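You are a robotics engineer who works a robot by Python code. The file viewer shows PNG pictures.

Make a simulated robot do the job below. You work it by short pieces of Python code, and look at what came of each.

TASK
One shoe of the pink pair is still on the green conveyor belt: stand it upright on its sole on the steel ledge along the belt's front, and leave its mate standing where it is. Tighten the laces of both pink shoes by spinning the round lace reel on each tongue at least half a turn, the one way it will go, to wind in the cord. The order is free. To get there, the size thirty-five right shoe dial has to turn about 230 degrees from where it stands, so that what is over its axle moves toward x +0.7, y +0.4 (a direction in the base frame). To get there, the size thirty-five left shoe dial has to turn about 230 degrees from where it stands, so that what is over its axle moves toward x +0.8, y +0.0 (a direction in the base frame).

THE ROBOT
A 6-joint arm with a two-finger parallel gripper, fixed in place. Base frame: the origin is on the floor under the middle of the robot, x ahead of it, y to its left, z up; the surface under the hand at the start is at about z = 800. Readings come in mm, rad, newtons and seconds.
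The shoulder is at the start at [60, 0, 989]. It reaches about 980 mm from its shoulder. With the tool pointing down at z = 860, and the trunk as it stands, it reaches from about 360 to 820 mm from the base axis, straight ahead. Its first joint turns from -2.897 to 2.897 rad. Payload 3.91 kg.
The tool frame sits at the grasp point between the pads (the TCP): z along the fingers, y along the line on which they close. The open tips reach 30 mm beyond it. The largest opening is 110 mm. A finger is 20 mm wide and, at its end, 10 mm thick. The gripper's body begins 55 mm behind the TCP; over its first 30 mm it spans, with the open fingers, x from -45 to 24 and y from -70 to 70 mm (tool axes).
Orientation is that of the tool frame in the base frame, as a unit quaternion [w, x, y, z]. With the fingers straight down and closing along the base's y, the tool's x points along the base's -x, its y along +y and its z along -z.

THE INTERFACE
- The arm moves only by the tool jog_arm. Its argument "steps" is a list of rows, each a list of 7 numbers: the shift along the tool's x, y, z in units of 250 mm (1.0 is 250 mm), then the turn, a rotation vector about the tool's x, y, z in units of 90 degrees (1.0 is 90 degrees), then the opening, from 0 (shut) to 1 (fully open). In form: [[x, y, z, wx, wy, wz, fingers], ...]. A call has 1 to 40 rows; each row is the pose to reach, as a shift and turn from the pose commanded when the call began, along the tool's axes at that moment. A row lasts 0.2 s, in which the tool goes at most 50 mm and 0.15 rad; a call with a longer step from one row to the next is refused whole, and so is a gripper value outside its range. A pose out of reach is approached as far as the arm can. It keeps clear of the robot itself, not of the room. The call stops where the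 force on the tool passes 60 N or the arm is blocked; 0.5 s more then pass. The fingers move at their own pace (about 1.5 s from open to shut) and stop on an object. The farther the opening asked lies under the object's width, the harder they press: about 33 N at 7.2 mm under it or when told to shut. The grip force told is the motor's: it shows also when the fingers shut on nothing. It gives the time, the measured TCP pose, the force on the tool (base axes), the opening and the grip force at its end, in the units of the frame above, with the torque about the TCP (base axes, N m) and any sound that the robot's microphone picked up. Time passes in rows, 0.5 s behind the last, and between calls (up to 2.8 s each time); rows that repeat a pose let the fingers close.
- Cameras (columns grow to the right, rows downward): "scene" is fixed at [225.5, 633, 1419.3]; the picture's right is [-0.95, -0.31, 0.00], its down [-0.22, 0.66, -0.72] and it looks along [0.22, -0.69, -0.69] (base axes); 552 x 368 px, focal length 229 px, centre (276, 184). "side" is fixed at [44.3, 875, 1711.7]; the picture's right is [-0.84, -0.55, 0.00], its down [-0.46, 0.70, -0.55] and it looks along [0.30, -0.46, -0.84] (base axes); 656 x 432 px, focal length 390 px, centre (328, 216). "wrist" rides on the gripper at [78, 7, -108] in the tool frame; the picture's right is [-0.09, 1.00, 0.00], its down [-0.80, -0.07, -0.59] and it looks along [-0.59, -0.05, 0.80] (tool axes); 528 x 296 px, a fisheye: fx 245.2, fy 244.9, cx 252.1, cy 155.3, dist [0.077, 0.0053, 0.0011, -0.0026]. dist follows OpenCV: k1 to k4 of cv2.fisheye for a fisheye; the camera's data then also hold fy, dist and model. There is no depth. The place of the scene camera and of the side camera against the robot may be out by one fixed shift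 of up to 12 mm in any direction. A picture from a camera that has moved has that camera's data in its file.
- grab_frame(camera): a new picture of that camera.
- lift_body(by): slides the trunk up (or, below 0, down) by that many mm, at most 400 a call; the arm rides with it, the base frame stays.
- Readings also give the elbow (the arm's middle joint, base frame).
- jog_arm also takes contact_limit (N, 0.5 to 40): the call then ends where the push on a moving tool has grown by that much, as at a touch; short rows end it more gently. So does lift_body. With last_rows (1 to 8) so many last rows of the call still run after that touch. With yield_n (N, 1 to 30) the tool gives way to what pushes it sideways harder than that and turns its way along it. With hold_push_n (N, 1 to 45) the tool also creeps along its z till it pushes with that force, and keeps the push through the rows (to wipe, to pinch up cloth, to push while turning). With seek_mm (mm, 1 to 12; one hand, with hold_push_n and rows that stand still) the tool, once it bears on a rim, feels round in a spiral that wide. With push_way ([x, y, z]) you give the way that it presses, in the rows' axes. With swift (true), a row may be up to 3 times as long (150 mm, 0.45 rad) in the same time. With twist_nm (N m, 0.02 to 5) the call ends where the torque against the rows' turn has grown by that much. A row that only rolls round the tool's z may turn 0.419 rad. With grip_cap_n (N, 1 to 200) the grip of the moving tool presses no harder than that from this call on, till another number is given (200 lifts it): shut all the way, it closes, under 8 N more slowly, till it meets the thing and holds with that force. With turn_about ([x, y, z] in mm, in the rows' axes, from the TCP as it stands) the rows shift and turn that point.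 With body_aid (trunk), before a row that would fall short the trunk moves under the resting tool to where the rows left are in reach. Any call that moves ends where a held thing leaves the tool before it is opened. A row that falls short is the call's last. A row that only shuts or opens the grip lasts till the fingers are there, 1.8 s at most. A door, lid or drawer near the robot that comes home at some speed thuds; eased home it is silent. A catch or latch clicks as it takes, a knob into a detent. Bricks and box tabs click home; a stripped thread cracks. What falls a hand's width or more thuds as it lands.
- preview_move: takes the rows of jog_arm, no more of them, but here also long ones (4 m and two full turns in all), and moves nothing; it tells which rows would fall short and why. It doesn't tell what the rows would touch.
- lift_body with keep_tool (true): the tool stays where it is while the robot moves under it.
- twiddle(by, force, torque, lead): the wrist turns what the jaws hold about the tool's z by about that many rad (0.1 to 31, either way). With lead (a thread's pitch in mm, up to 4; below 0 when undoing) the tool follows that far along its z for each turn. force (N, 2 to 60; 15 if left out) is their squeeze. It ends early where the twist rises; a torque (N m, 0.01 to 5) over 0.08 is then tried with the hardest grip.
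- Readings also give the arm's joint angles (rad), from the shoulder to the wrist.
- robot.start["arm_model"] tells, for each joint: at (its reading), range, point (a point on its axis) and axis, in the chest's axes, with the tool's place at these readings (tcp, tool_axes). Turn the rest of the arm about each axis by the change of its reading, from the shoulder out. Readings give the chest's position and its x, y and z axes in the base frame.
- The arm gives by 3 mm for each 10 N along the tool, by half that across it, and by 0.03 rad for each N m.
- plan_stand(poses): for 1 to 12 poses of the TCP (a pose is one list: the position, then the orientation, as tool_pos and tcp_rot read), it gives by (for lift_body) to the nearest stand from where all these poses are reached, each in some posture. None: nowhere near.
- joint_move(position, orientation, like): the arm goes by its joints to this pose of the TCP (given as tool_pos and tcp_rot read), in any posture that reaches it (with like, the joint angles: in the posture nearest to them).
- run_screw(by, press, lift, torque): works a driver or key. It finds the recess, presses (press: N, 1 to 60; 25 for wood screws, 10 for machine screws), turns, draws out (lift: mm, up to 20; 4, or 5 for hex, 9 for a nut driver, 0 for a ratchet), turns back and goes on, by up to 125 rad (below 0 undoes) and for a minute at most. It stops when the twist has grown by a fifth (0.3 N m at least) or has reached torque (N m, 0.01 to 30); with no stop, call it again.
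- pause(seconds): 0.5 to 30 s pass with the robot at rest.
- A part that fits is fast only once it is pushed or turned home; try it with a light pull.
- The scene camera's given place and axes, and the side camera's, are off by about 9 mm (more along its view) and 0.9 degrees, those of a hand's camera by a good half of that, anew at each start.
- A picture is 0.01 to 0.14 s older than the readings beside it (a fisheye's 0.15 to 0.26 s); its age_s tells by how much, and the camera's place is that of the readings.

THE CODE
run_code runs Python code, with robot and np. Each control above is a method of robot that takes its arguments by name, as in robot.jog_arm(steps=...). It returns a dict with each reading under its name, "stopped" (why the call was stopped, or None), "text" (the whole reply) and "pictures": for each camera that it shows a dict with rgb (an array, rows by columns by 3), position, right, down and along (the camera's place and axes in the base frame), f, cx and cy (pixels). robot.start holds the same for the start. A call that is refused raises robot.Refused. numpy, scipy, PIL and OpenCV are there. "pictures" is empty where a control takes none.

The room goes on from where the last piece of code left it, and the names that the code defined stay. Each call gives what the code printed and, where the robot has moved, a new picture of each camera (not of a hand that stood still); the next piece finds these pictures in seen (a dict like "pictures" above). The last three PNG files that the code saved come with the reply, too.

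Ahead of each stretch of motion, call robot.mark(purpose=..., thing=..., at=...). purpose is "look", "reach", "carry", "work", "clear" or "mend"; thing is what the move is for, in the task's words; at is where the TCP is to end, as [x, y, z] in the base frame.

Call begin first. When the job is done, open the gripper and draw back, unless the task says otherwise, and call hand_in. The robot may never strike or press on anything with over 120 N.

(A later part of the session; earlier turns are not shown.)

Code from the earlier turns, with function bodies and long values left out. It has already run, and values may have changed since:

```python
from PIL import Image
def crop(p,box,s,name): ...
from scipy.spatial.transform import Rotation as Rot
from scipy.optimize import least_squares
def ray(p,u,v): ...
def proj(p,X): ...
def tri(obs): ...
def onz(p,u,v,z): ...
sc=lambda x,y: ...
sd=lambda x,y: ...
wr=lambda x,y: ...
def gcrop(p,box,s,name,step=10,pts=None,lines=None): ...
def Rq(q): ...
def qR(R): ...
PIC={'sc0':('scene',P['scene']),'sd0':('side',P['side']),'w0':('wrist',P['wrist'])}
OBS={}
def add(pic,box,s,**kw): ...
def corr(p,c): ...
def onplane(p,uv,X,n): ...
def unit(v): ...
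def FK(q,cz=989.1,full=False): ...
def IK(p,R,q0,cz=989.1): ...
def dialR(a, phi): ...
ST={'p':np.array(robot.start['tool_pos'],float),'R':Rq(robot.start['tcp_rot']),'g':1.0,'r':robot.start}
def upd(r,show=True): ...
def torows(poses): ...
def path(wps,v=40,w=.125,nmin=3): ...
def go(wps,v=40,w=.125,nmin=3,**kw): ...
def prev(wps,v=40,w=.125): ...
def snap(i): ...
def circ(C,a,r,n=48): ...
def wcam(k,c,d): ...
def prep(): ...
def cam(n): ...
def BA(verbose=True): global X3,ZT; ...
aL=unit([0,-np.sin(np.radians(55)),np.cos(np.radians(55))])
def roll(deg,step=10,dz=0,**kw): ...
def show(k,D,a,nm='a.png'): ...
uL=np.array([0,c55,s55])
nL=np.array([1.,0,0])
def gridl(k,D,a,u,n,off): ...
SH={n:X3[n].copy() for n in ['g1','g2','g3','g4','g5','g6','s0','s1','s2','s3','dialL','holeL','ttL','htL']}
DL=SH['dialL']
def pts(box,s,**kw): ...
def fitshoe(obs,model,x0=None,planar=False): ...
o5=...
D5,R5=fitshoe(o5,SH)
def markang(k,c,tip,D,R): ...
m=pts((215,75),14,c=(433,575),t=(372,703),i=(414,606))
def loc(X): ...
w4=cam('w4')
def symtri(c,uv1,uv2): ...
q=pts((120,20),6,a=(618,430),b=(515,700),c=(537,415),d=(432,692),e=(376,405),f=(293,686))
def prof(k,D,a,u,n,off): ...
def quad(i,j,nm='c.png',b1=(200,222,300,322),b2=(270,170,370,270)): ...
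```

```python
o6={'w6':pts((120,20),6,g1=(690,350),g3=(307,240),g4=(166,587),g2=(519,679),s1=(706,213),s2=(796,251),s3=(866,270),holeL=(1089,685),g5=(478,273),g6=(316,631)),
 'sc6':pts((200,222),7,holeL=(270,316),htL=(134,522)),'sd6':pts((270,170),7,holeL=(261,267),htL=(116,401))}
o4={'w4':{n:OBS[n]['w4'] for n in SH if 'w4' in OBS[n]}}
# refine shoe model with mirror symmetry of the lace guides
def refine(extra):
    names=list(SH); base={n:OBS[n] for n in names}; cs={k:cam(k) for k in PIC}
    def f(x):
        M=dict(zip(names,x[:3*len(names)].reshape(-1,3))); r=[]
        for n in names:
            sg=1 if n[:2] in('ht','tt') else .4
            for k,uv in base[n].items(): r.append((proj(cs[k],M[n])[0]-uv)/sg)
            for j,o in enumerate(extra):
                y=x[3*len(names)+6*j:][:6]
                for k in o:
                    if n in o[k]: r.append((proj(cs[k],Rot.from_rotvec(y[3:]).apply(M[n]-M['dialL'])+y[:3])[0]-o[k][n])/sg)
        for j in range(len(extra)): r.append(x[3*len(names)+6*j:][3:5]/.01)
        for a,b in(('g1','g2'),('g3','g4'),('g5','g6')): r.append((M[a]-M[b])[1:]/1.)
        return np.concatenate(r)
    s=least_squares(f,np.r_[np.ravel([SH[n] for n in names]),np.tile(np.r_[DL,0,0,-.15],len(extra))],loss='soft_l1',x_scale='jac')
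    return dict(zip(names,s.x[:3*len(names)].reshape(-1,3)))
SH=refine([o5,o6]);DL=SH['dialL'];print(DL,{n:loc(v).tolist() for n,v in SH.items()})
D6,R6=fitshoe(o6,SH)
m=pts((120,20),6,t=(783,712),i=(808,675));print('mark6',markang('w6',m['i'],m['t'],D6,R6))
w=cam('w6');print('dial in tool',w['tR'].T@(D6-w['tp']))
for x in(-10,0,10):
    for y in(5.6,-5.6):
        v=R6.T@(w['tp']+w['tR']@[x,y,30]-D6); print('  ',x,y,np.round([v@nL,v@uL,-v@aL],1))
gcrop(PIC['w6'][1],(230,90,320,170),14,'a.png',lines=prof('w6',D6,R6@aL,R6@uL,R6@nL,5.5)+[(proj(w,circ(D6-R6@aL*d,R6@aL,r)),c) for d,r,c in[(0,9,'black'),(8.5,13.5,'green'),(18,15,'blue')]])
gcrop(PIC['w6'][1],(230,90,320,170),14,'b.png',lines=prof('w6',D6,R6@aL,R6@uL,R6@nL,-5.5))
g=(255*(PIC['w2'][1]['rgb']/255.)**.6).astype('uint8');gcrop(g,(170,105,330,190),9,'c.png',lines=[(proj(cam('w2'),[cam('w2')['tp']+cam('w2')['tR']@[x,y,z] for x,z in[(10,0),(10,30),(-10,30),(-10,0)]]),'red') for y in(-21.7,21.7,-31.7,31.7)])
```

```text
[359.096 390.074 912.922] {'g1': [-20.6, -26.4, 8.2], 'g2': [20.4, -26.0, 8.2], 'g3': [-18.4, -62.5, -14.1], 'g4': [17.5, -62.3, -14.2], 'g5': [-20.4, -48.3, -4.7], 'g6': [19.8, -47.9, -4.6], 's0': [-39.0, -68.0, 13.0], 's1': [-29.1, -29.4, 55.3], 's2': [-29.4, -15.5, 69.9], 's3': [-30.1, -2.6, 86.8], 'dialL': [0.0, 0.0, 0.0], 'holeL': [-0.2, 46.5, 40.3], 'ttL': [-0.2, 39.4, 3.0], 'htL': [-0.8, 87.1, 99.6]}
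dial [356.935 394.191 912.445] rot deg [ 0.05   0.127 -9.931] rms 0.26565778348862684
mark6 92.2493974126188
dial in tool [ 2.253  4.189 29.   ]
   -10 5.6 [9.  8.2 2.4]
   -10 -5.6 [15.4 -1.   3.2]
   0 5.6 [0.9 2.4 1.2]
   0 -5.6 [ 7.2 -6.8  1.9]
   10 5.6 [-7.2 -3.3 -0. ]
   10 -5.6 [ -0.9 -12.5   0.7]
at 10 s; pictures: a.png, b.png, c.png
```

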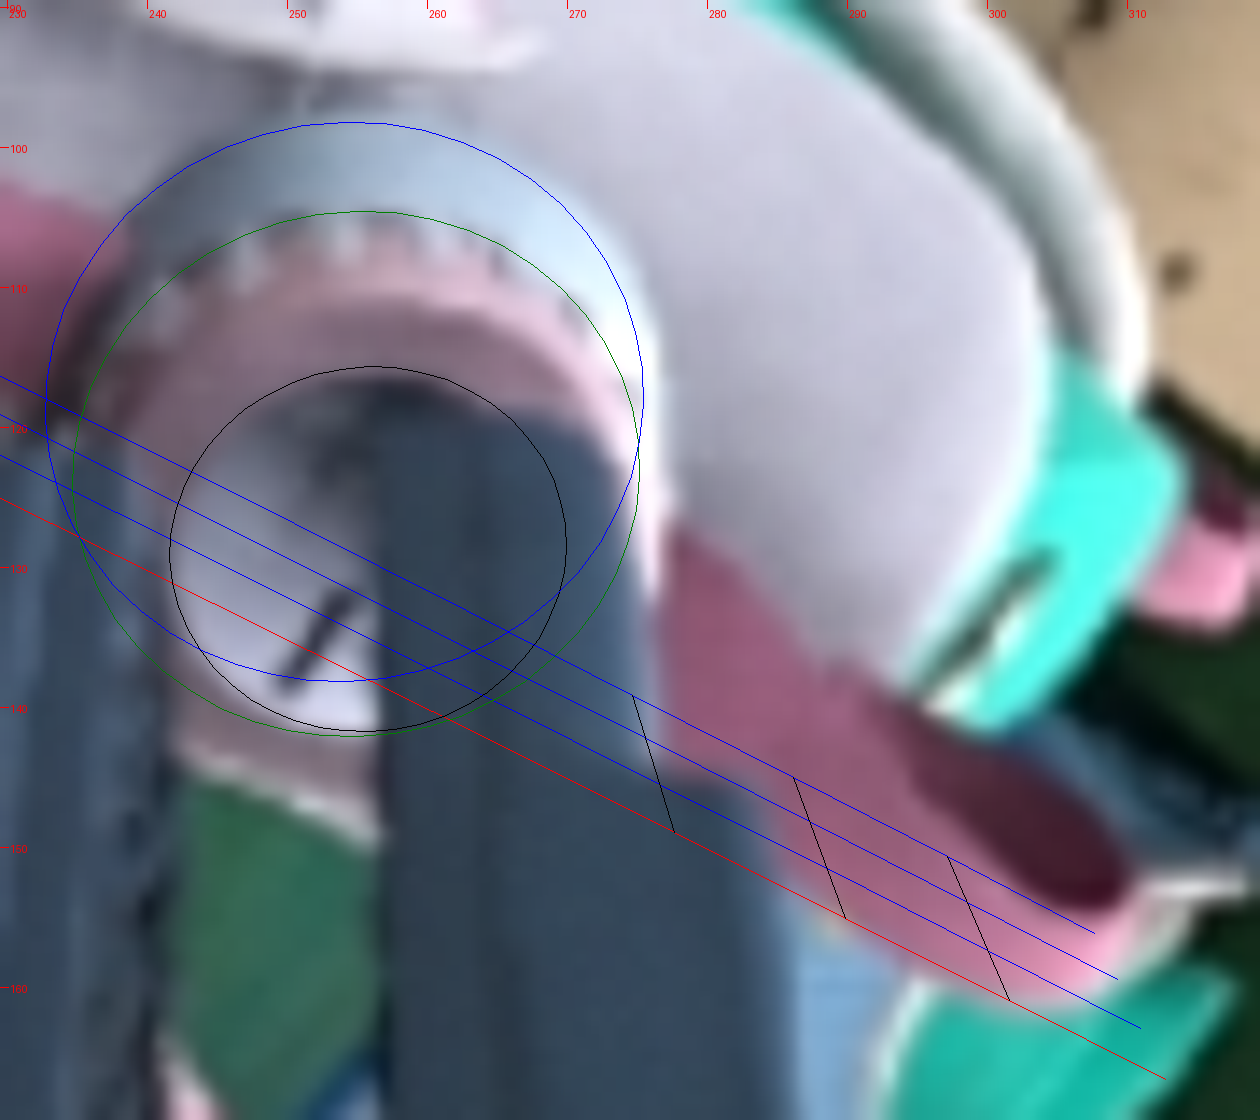

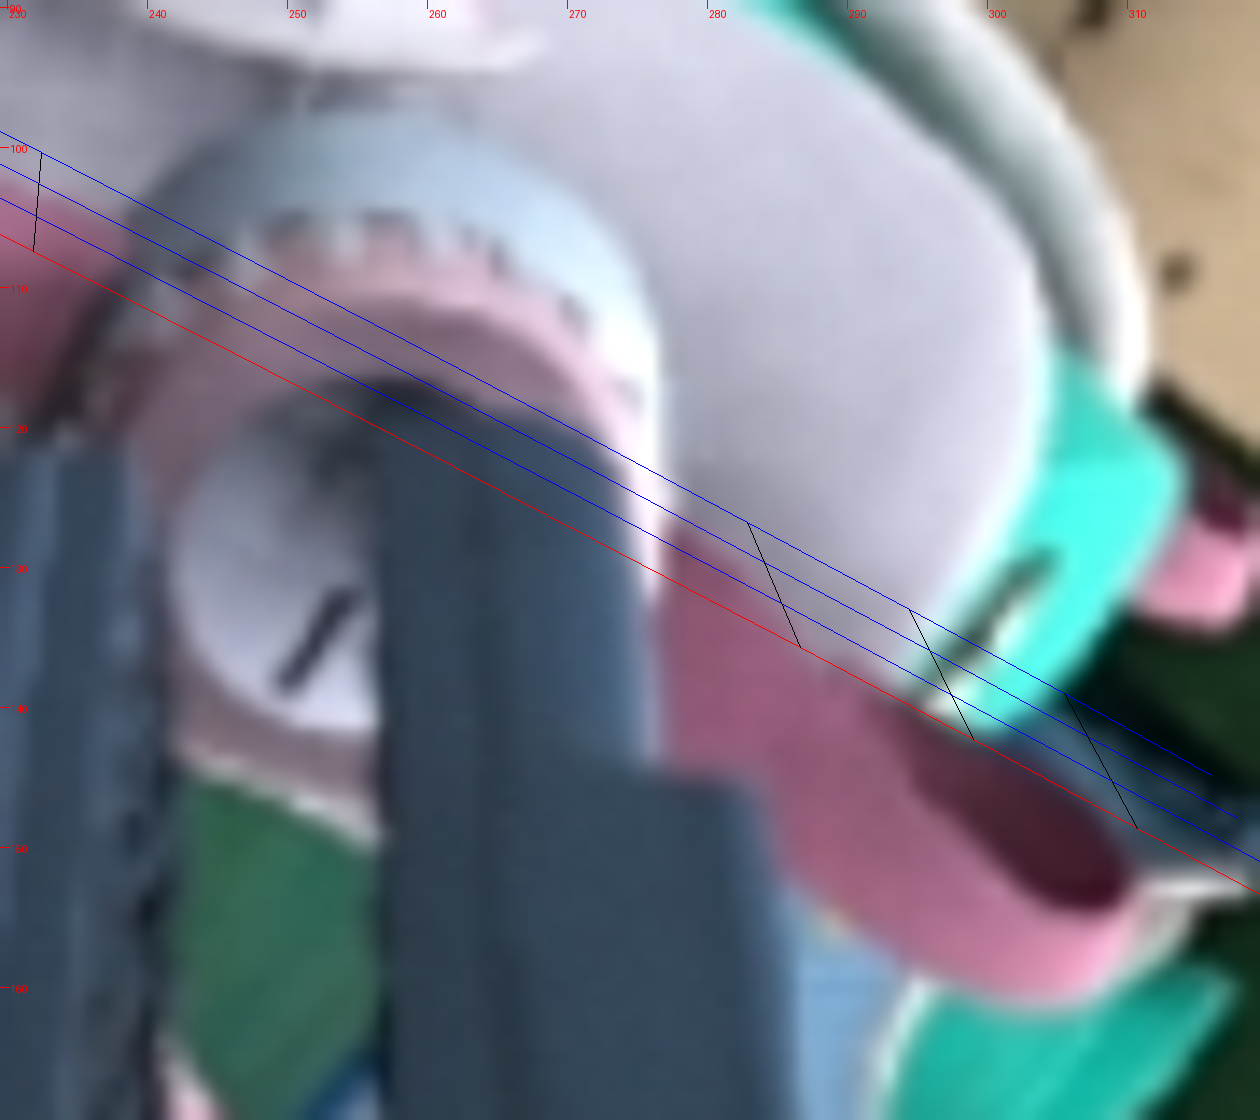

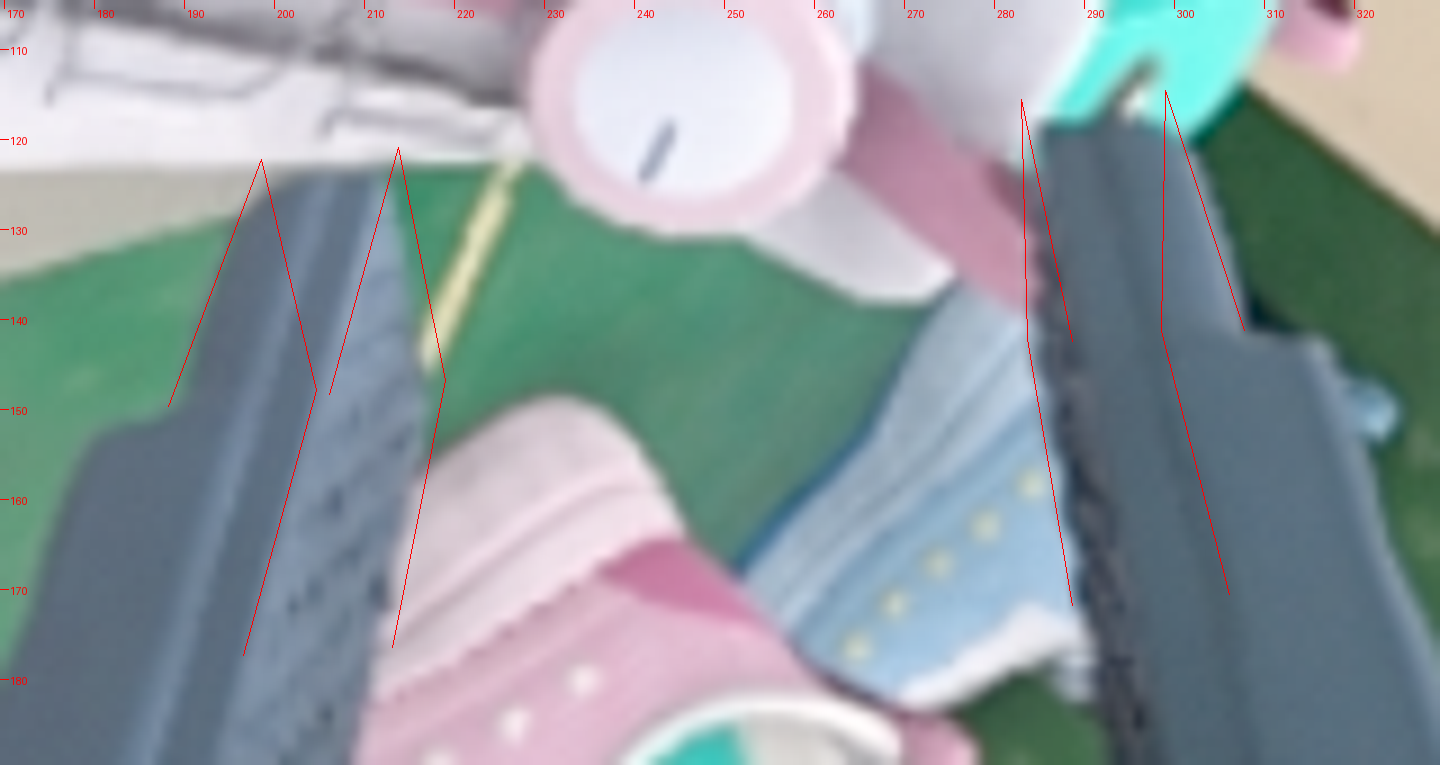

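```python
a6=Rot.from_euler('z',-9.9,degrees=True).apply(aL)
ST['p'],ST['R'],ST['g']=w['tp'].copy(),w['tR'].copy(),11.2/110
robot.mark(purpose='mend',thing='lace reel of the pink shoe on the ledge',at=(D6+a6*22).tolist())
go([(ST['p']-ST['R'][:,2]*10,ST['R'],14/110),(D6+a6*43,dialR(a6,-85),34/110),(D6+a6*36,dialR(a6,-40),34/110)],v=8,w=.14); snap(7)
def over(k,D,R,nm='a.png',box=(150,40,350,200),s=7,M=None):
    w=cam(k);a=R@aL;M=M or SH;print('dial in tool',w['tR'].T@(D-w['tp']),'axis',w['tR'].T@a)
    gcrop(PIC[k][1],box,s,nm,lines=[(proj(w,circ(D-a*d,a,r)),c) for d,r,c in[(0,9,'black'),(8.5,13.5,'green')]],pts=proj(w,[D+R@(v-M['dialL']) for v in M.values()]))
over('w7',D6,R6)
```

```text
time_s: 13.2
tool_pos: [351.7, 366.9, 934.0]
tcp_rot: [-0.158, 0.441, 0.77, 0.433]
wrist_force: [-0.4, -0.6, 0.1]
moment: [-0.01, -0.02, -0.02]
grip_width: 33.1
grip_force: 0.2
joint angles: [-0.649, 0.25, 0.0, 2.44, 2.044, 0.679, -0.201]
elbow: [169.4, 80.4, 1366.2]
joints allow a turn about the tool's z of: [3.142, -2.793]
trunk travel left (down, up): [-414.0, 196.0]
chest position: [0.6, -0.3, 989.1]
chest axes: [[1.0, 0.0, -0.0001], [0.0, 1.0, 0.0], [0.0001, 0.0, 1.0]]
dial in tool [-0.609  0.199 35.838] axis [-0.001 -0.003 -1.   ]
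at 13 s; pictures: scene, wrist, side, a.png
```

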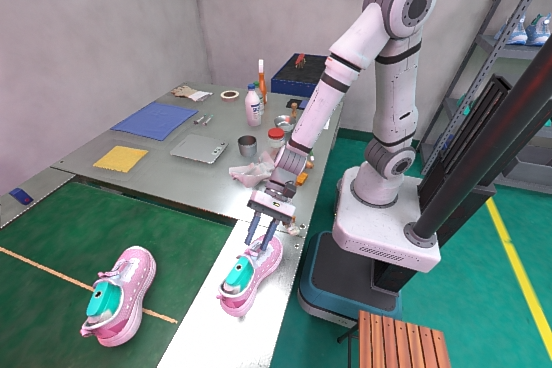

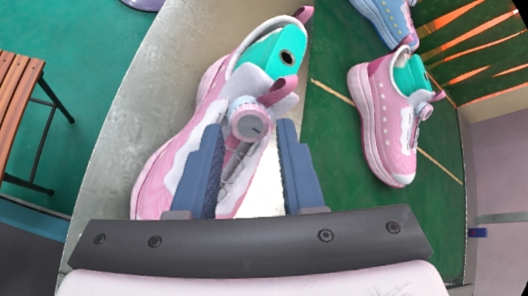

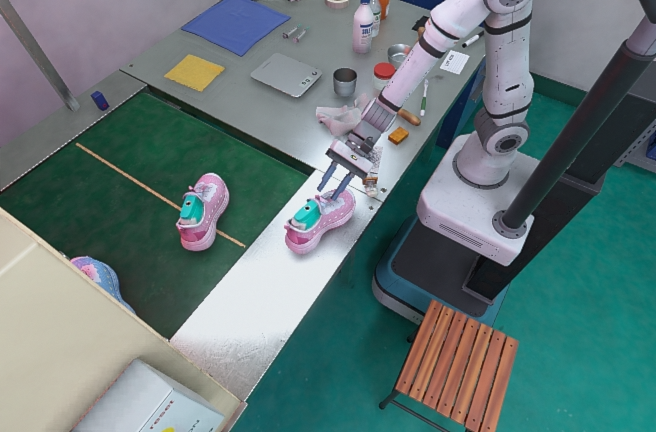

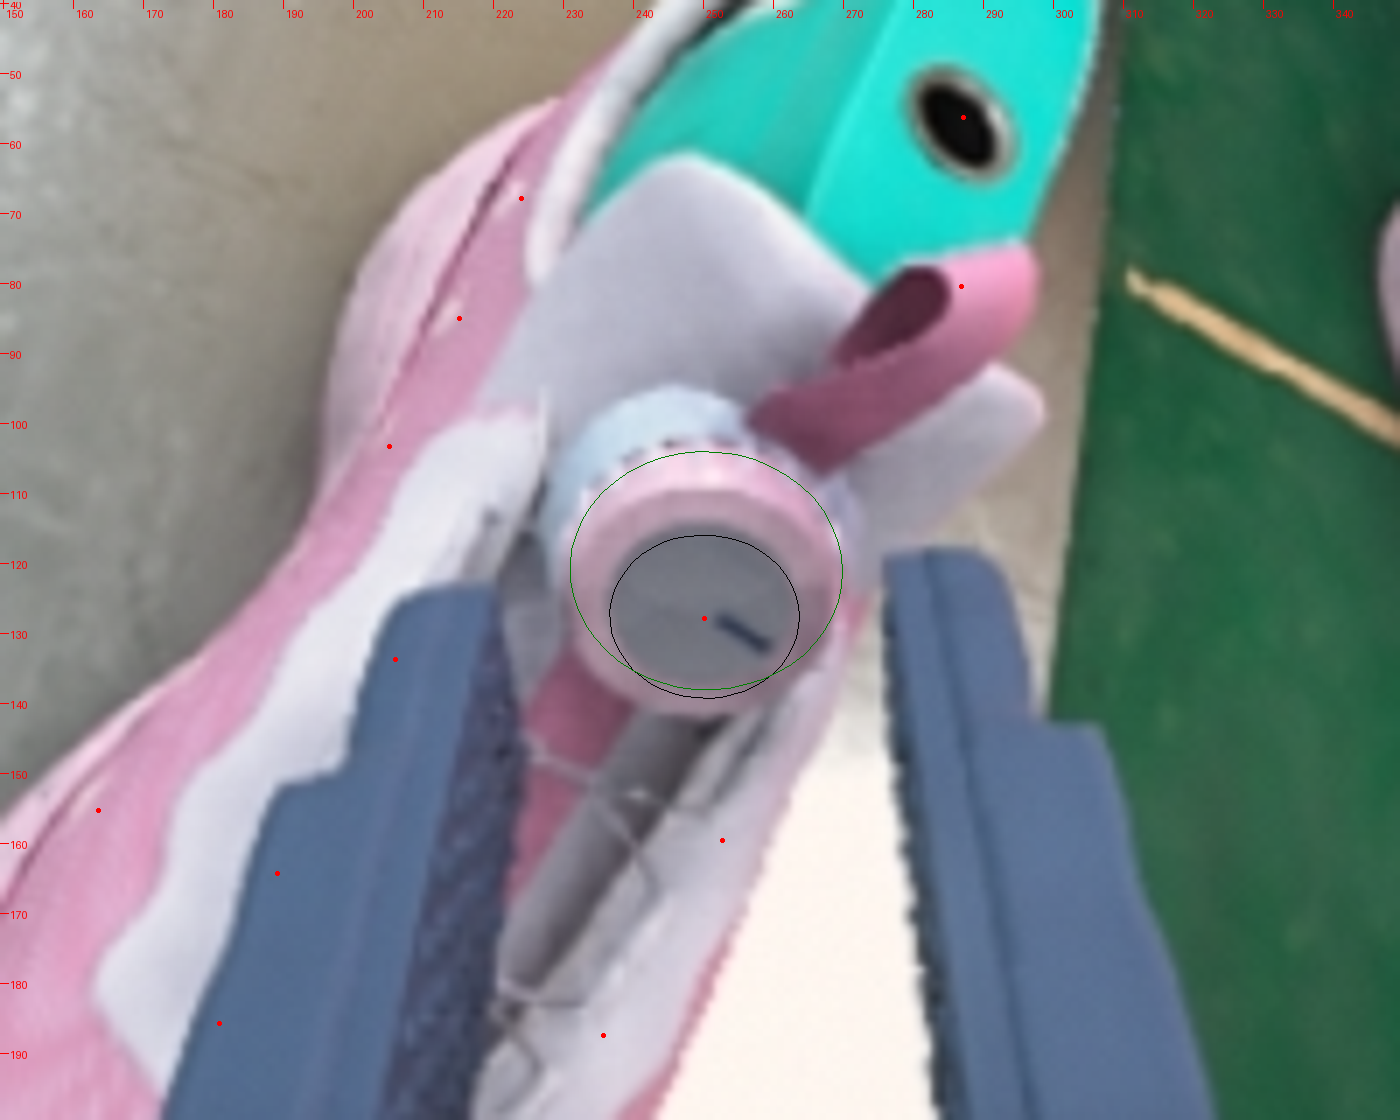

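```python
o7={'w7':pts((150,40),7,dialL=(697,603),holeL=(961,123),s0=(88,809),s2=(447,318),s3=(508,198)),**o6}
D7,R7=fitshoe(o7,SH,planar=True)
w=cam('w7'); o,d=ray(w,*o7['w7']['dialL']); D7=o+d*((D7-o)@d); print(D7,w['tR'].T@(D7-w['tp']))
m=pts((150,40),7,t=(768,648),i=(718,620));print('mark7',markang('w7',m['i'],m['t'],D7,R7))
ST['p'],ST['R']=w['tp'].copy(),w['tR'].copy()
robot.mark(purpose='reach',thing='lace reel of the pink shoe on the ledge',at=(D7+a6*21.5).tolist())
go([(D7+a6*31,dialR(a6,-39),34/110),(D7+a6*21.5,dialR(a6,-38),34/110)],v=4,contact_limit=3); snap(8)
over('w8',D7,R7)
```

```text
dial [356.687 394.026 912.599] rot deg [-0.078  0.169 -9.88 ] rms 0.6131662352237949
[355.675 395.28  912.804] [ 0.912 -0.384 36.336]
mark7 87.65707787174634
time_s: 14.7
tool_pos: [354.8, 378.7, 926.0]
tcp_rot: [-0.165, 0.455, 0.76, 0.434]
wrist_force: [-0.7, -0.3, -0.5]
moment: [-0.01, 0.04, 0.0]
grip_width: 33.1
grip_force: 0.0
joint angles: [-0.677, 0.286, 0.0, 2.424, 2.112, 0.682, -0.216]
elbow: [177.0, 95.4, 1360.2]
joints allow a turn about the tool's z of: [3.142, -2.793]
trunk travel left (down, up): [-414.0, 196.0]
chest position: [0.8, -0.2, 989.1]
chest axes: [[1.0, 0.0, -0.0004], [0.0, 1.0, -0.0001], [0.0004, 0.0001, 1.0]]
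dial in tool [-0.526 -1.412 20.696] axis [ 0.003  0.008 -1.   ]
at 15 s; pictures: scene, wrist, side, a.png
```

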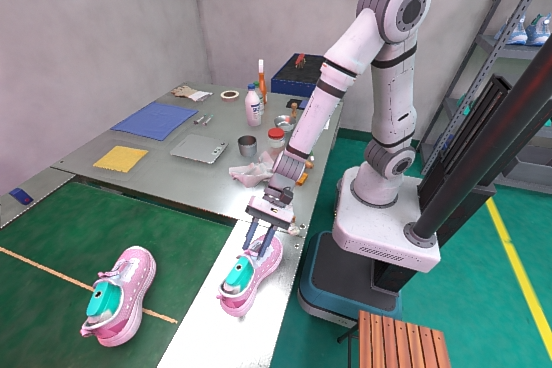

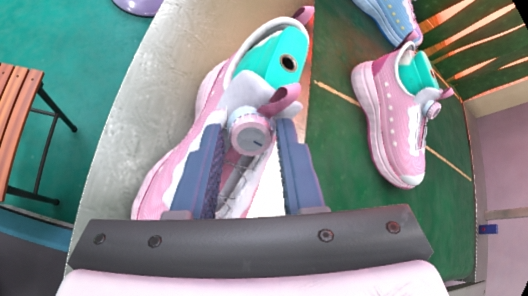

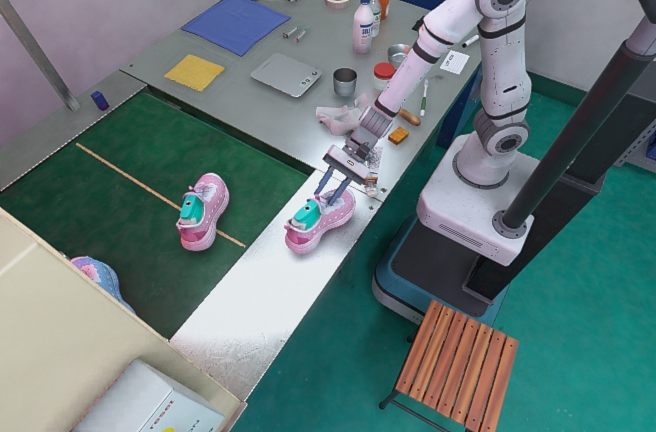

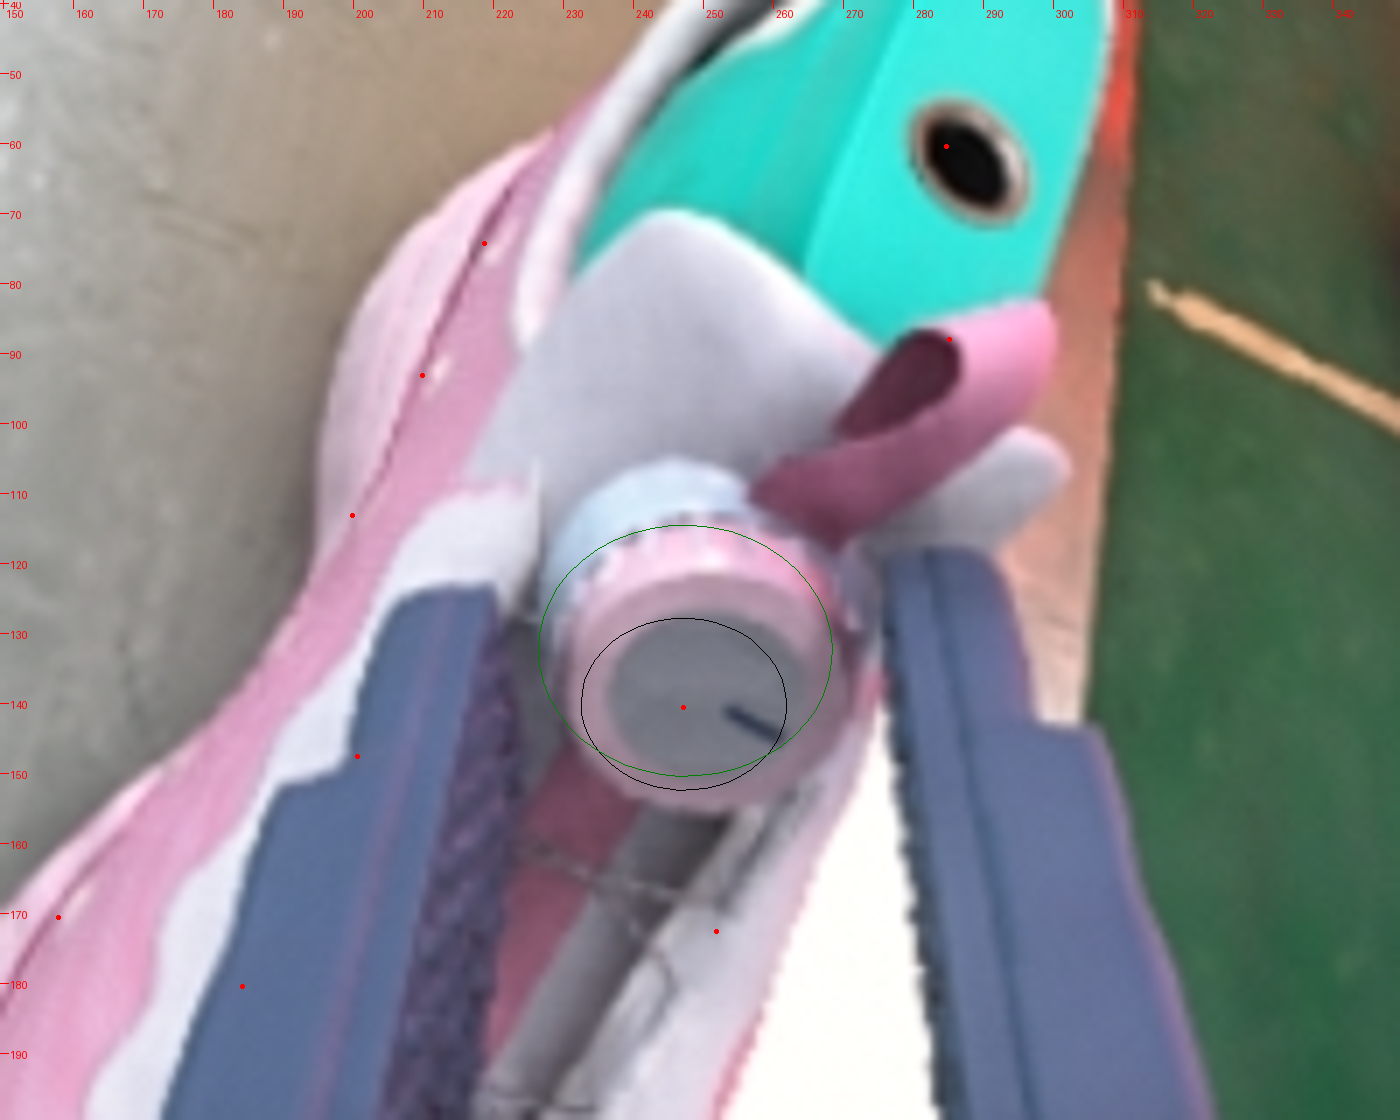

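```python
robot.mark(purpose='work',thing='lace reel of the pink shoe on the ledge',at=(D7+a6*21.5).tolist())
r=upd(robot.jog_arm(steps=[[0,.5/250,0,0,0,0,.27],[0,.5/250,0,0,0,0,0]],grip_cap_n=22)); ST['g']=0
roll(24,step=4,twist_nm=.2); snap(9)
over('w9',D7,R7); quad(8,9)
```

```text
time_s: 15.7
tool_pos: [354.9, 378.7, 926.5]
tcp_rot: [-0.167, 0.457, 0.761, 0.43]
wrist_force: [-0.7, -0.2, 0.7]
moment: [-0.03, 0.03, 0.03]
grip_width: 27.0
grip_force: 19.3
joint angles: [-0.675, 0.286, 0.0, 2.419, 2.096, 0.679, -0.195]
elbow: [178.4, 93.3, 1363.2]
joints allow a turn about the tool's z of: [3.142, -2.793]
trunk travel left (down, up): [-414.0, 196.0]
chest position: [0.5, -0.2, 989.1]
chest axes: [[1.0, 0.0, 0.0], [0.0, 1.0, 0.0], [0.0, 0.0, 1.0]]
time_s: 17.3
tool_pos: [354.7, 378.6, 926.4]
tcp_rot: [-0.25, 0.605, 0.648, 0.39]
wrist_force: [2.6, 0.7, 0.8]
moment: [0.07, -0.08, -0.11]
grip_width: 27.0
grip_force: 19.6
joint angles: [-0.679, 0.284, 0.0, 2.424, 2.121, 0.679, 0.199]
elbow: [178.4, 93.3, 1363.2]
joints allow a turn about the tool's z of: [2.793, -3.142]
trunk travel left (down, up): [-414.0, 196.0]
chest position: [0.7, -0.2, 989.1]
chest axes: [[1.0, 0.0, -0.0003], [0.0, 1.0, -0.0001], [0.0003, 0.0001, 1.0]]
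dial in tool [-0.733 -1.42  21.469] axis [ 0.004  0.01  -1.   ]
at 17 s; pictures: scene, wrist, side, a.png, c.png
```

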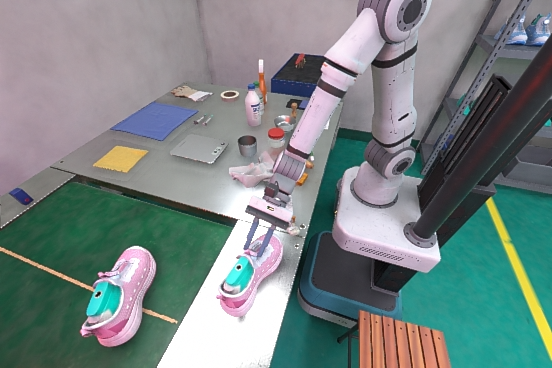

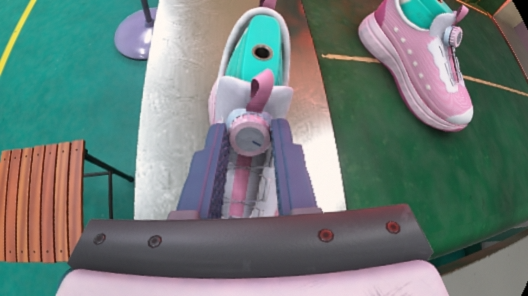

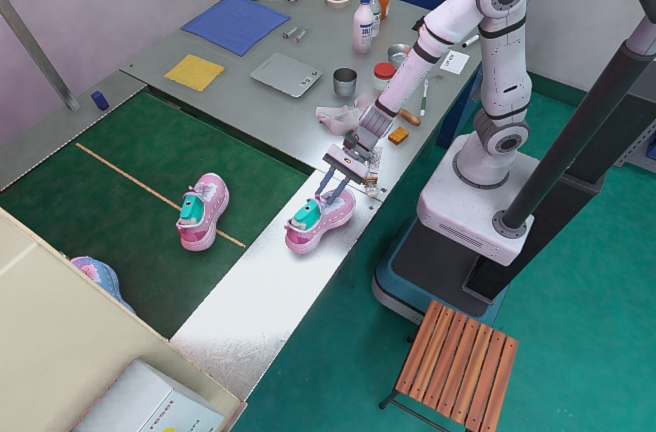

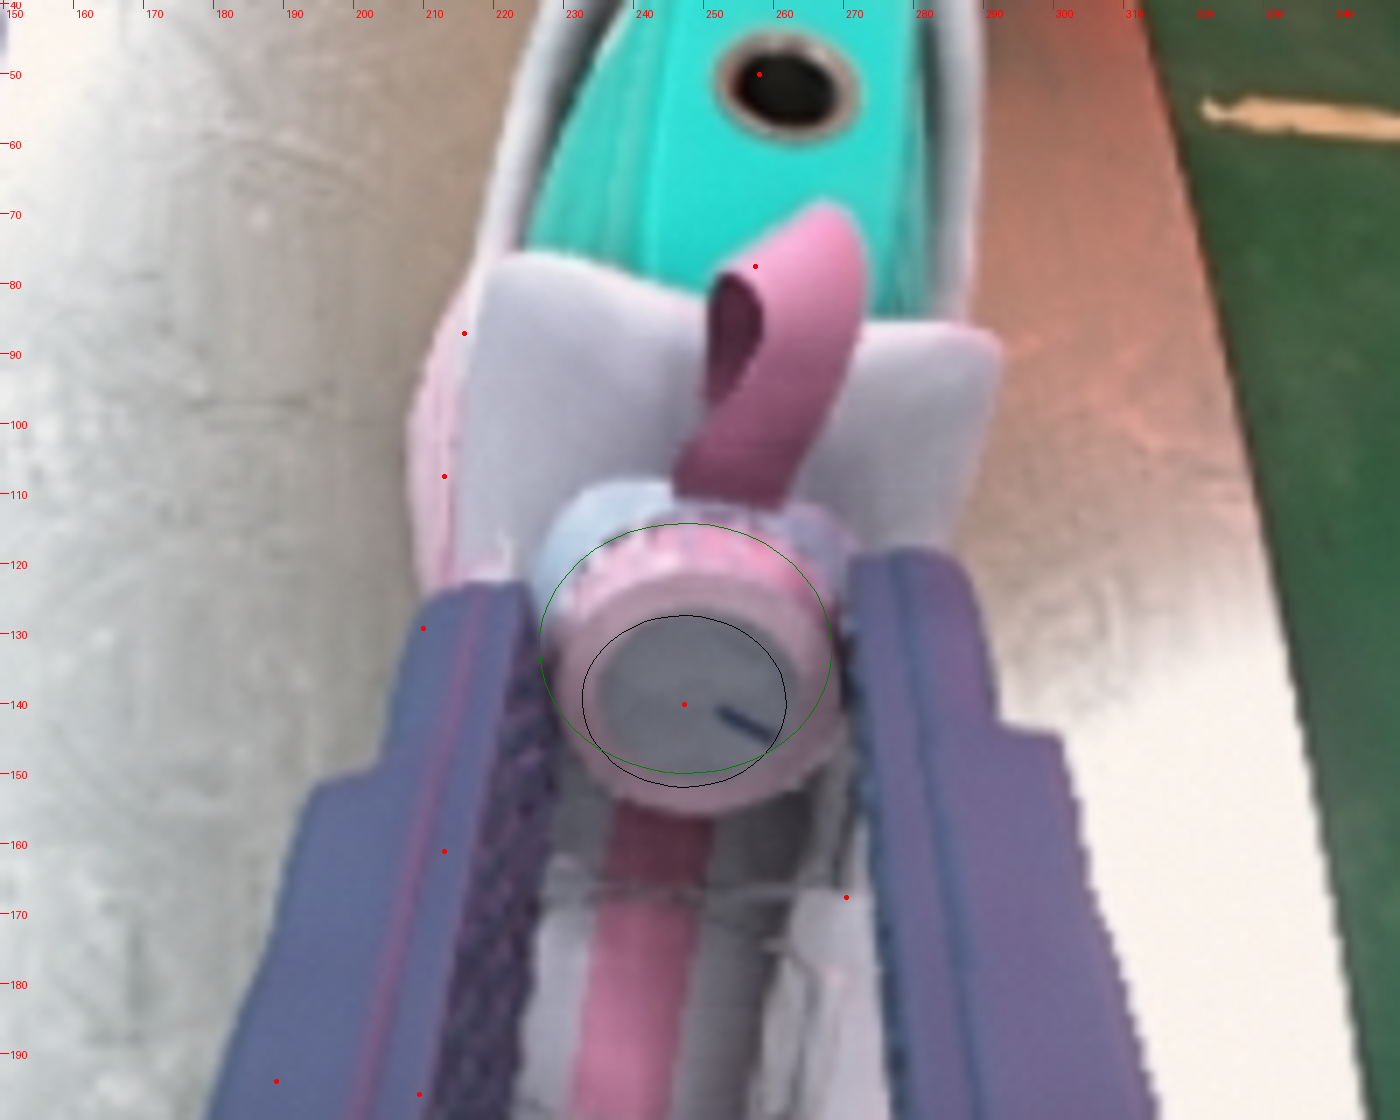

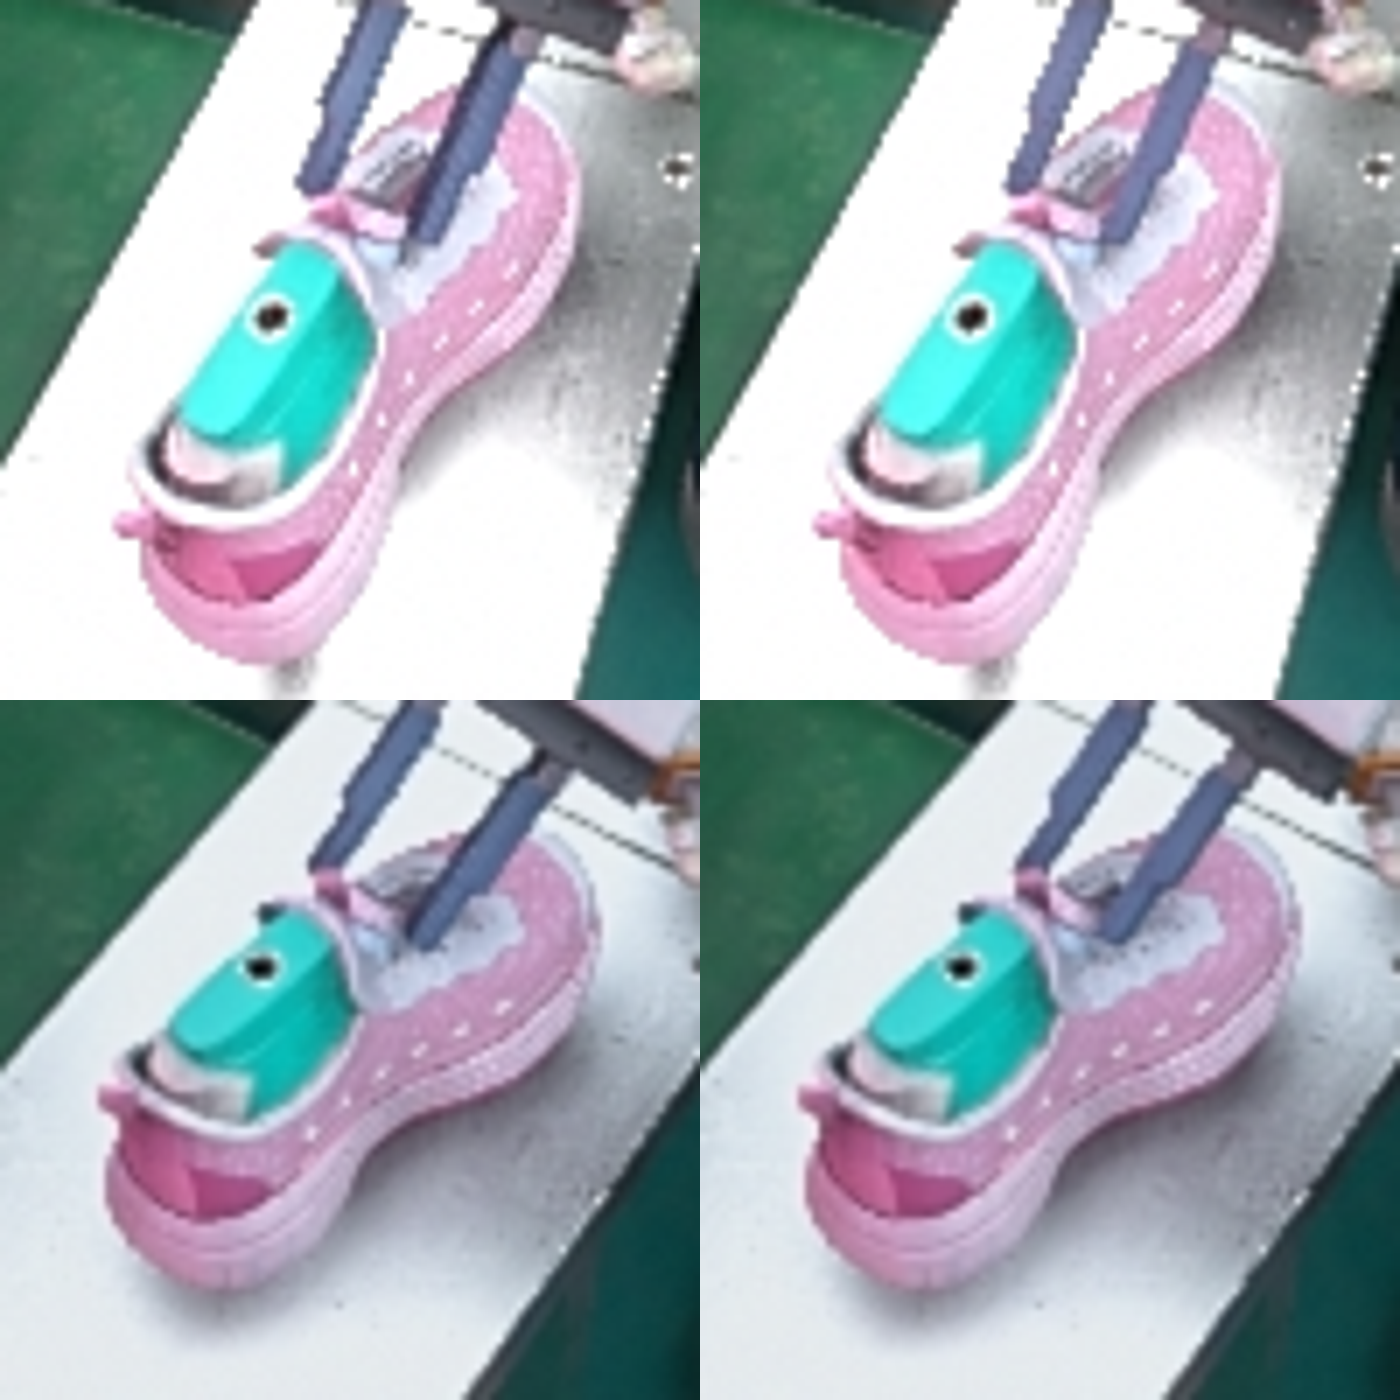

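```python
roll(53,step=7,twist_nm=.2); snap(10)
over('w10',D7,R7)
```

```text
time_s: 19.2
tool_pos: [354.9, 378.6, 926.5]
tcp_rot: [-0.398, 0.831, 0.31, 0.235]
wrist_force: [0.4, 0.1, 1.4]
moment: [-0.13, -0.12, -0.13]
grip_width: 27.0
grip_force: 19.6
joint angles: [-0.679, 0.284, 0.0, 2.421, 2.103, 0.672, 1.143]
elbow: [174.8, 93.2, 1362.9]
joints allow a turn about the tool's z of: [1.745, -4.014]
trunk travel left (down, up): [-414.0, 196.0]
chest position: [0.6, -0.3, 989.1]
chest axes: [[1.0, 0.0, -0.0001], [0.0, 1.0, 0.0], [0.0001, 0.0, 1.0]]
dial in tool [-0.892  0.458 21.325] axis [ 0.004  0.003 -1.   ]
at 19 s; pictures: scene, wrist, side, a.png
```

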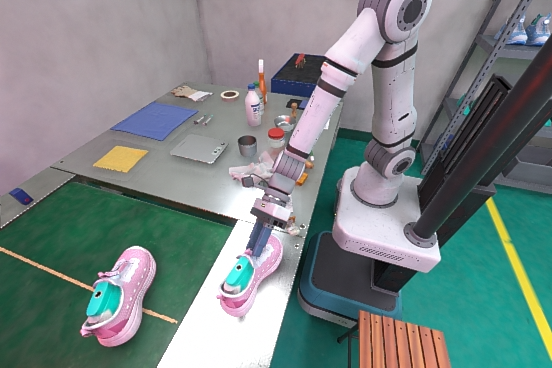

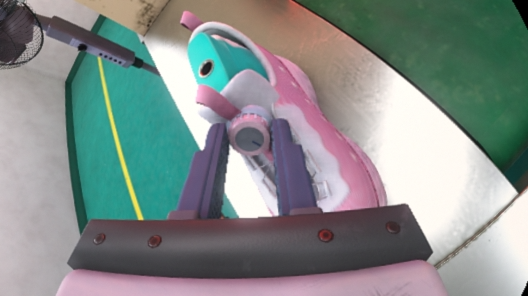

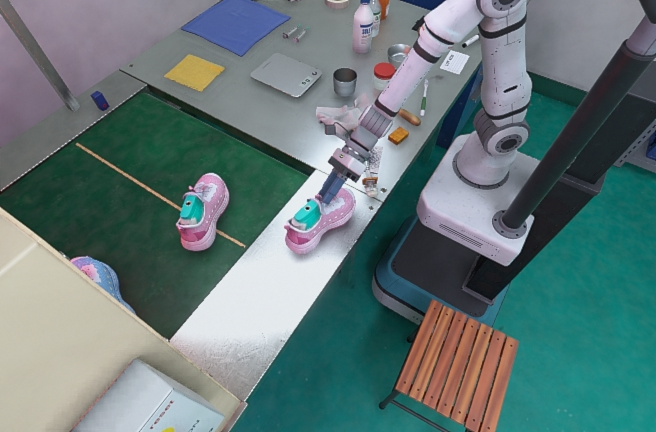

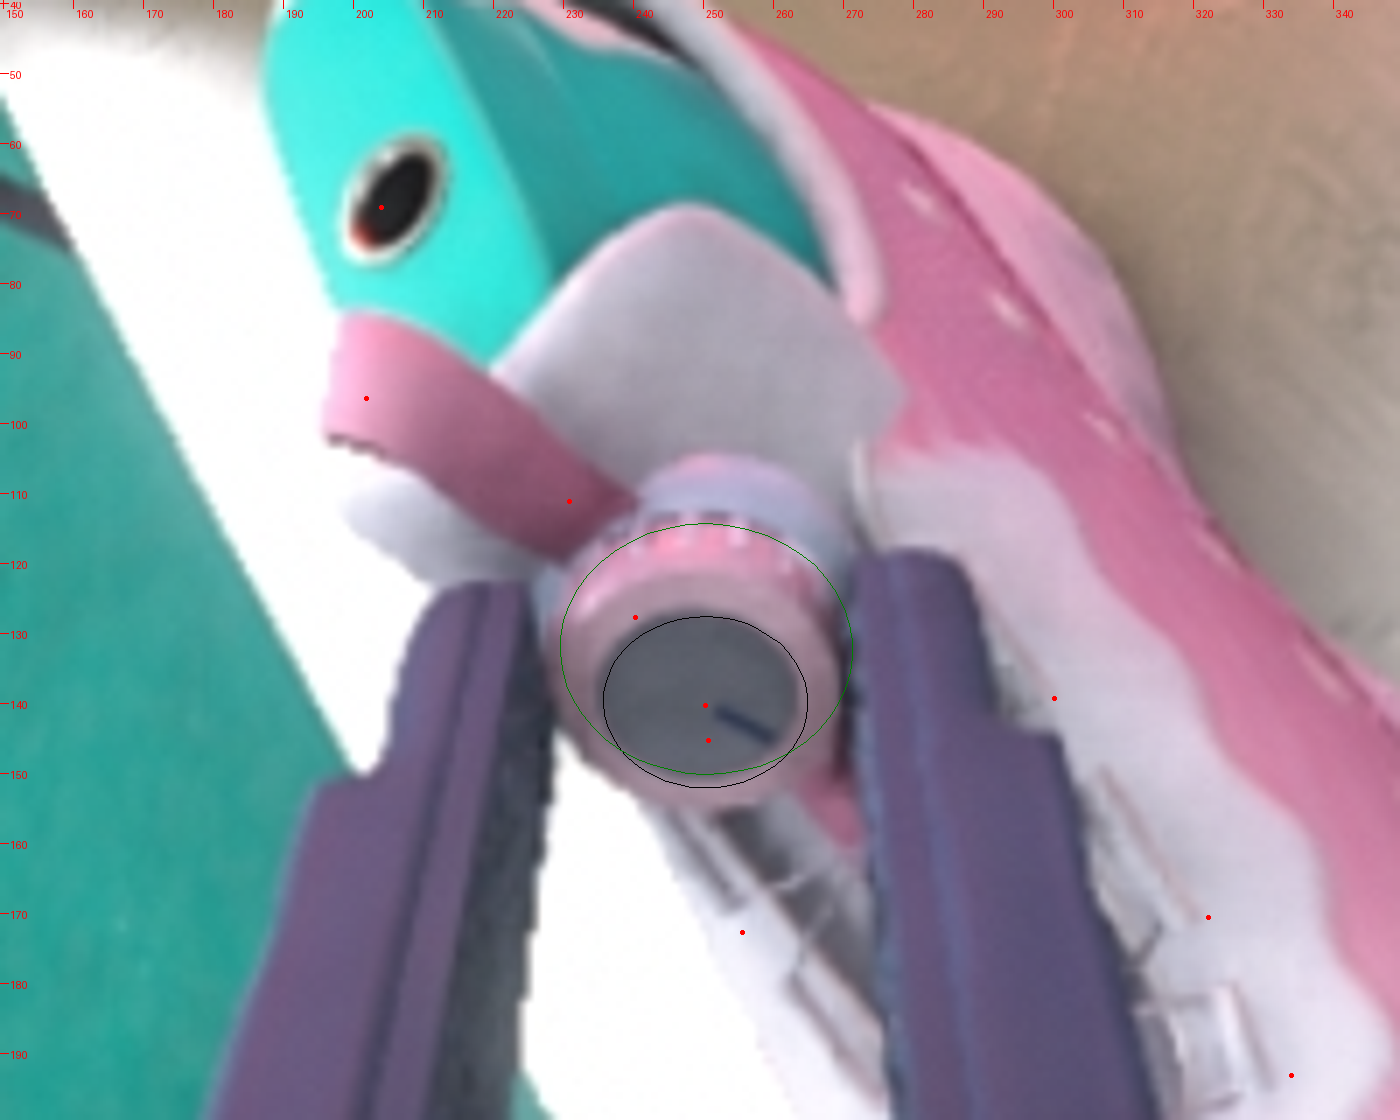

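```python
def back(deg,g=34/110):
    fr=[.1,.32,.58,.82,.96,1]
    return upd(robot.jog_arm(steps=[[0,0,0,0,0,0,g]]+[[0,0,0,0,0,-deg*f/90,g] for f in fr]+[[0,0,0,0,0,-deg/90,0]]))
r=back(77); snap(11); over('w11',D7,R7,'b.png')
if r['stopped'] is None and 26<r['grip_width']<28.5:
    roll(78,step=8,twist_nm=.2); snap(12); over('w12',D7,R7)
```

```text
time_s: 22.0
tool_pos: [353.6, 377.9, 925.1]
tcp_rot: [-0.166, 0.457, 0.761, 0.43]
wrist_force: [0.3, -0.1, -0.1]
moment: [0.0, -0.07, -0.05]
grip_width: 27.0
grip_force: 19.5
joint angles: [-0.679, 0.283, 0.0, 2.421, 2.1, 0.672, -0.199]
elbow: [174.8, 93.2, 1362.9]
joints allow a turn about the tool's z of: [3.142, -2.793]
trunk travel left (down, up): [-414.0, 196.0]
chest position: [0.5, -0.3, 989.1]
chest axes: [[1.0, 0.0, 0.0], [0.0, 1.0, 0.0], [0.0, 0.0, 1.0]]
dial in tool [ 0.29  -0.267 21.353] axis [-0.001  0.003 -1.   ]
time_s: 24.4
tool_pos: [354.0, 378.1, 924.8]
tcp_rot: [-0.398, 0.835, 0.3, 0.233]
wrist_force: [2.4, 1.9, 0.2]
moment: [-0.14, -0.12, -0.16]
grip_width: 26.9
grip_force: 19.2
joint angles: [-0.682, 0.281, 0.0, 2.423, 2.117, 0.668, 1.154]
elbow: [175.0, 92.4, 1362.6]
joints allow a turn about the tool's z of: [1.745, -4.189]
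trunk travel left (down, up): [-414.0, 196.0]
chest position: [0.7, -0.2, 989.1]
chest axes: [[1.0, 0.0, -0.0002], [0.0, 1.0, -0.0001], [0.0002, 0.0001, 1.0]]
dial in tool [-0.419 -0.78  21.299] axis [ 0.008  0.009 -1.   ]
at 24 s; pictures: scene, wrist, side, b.png, a.png
```

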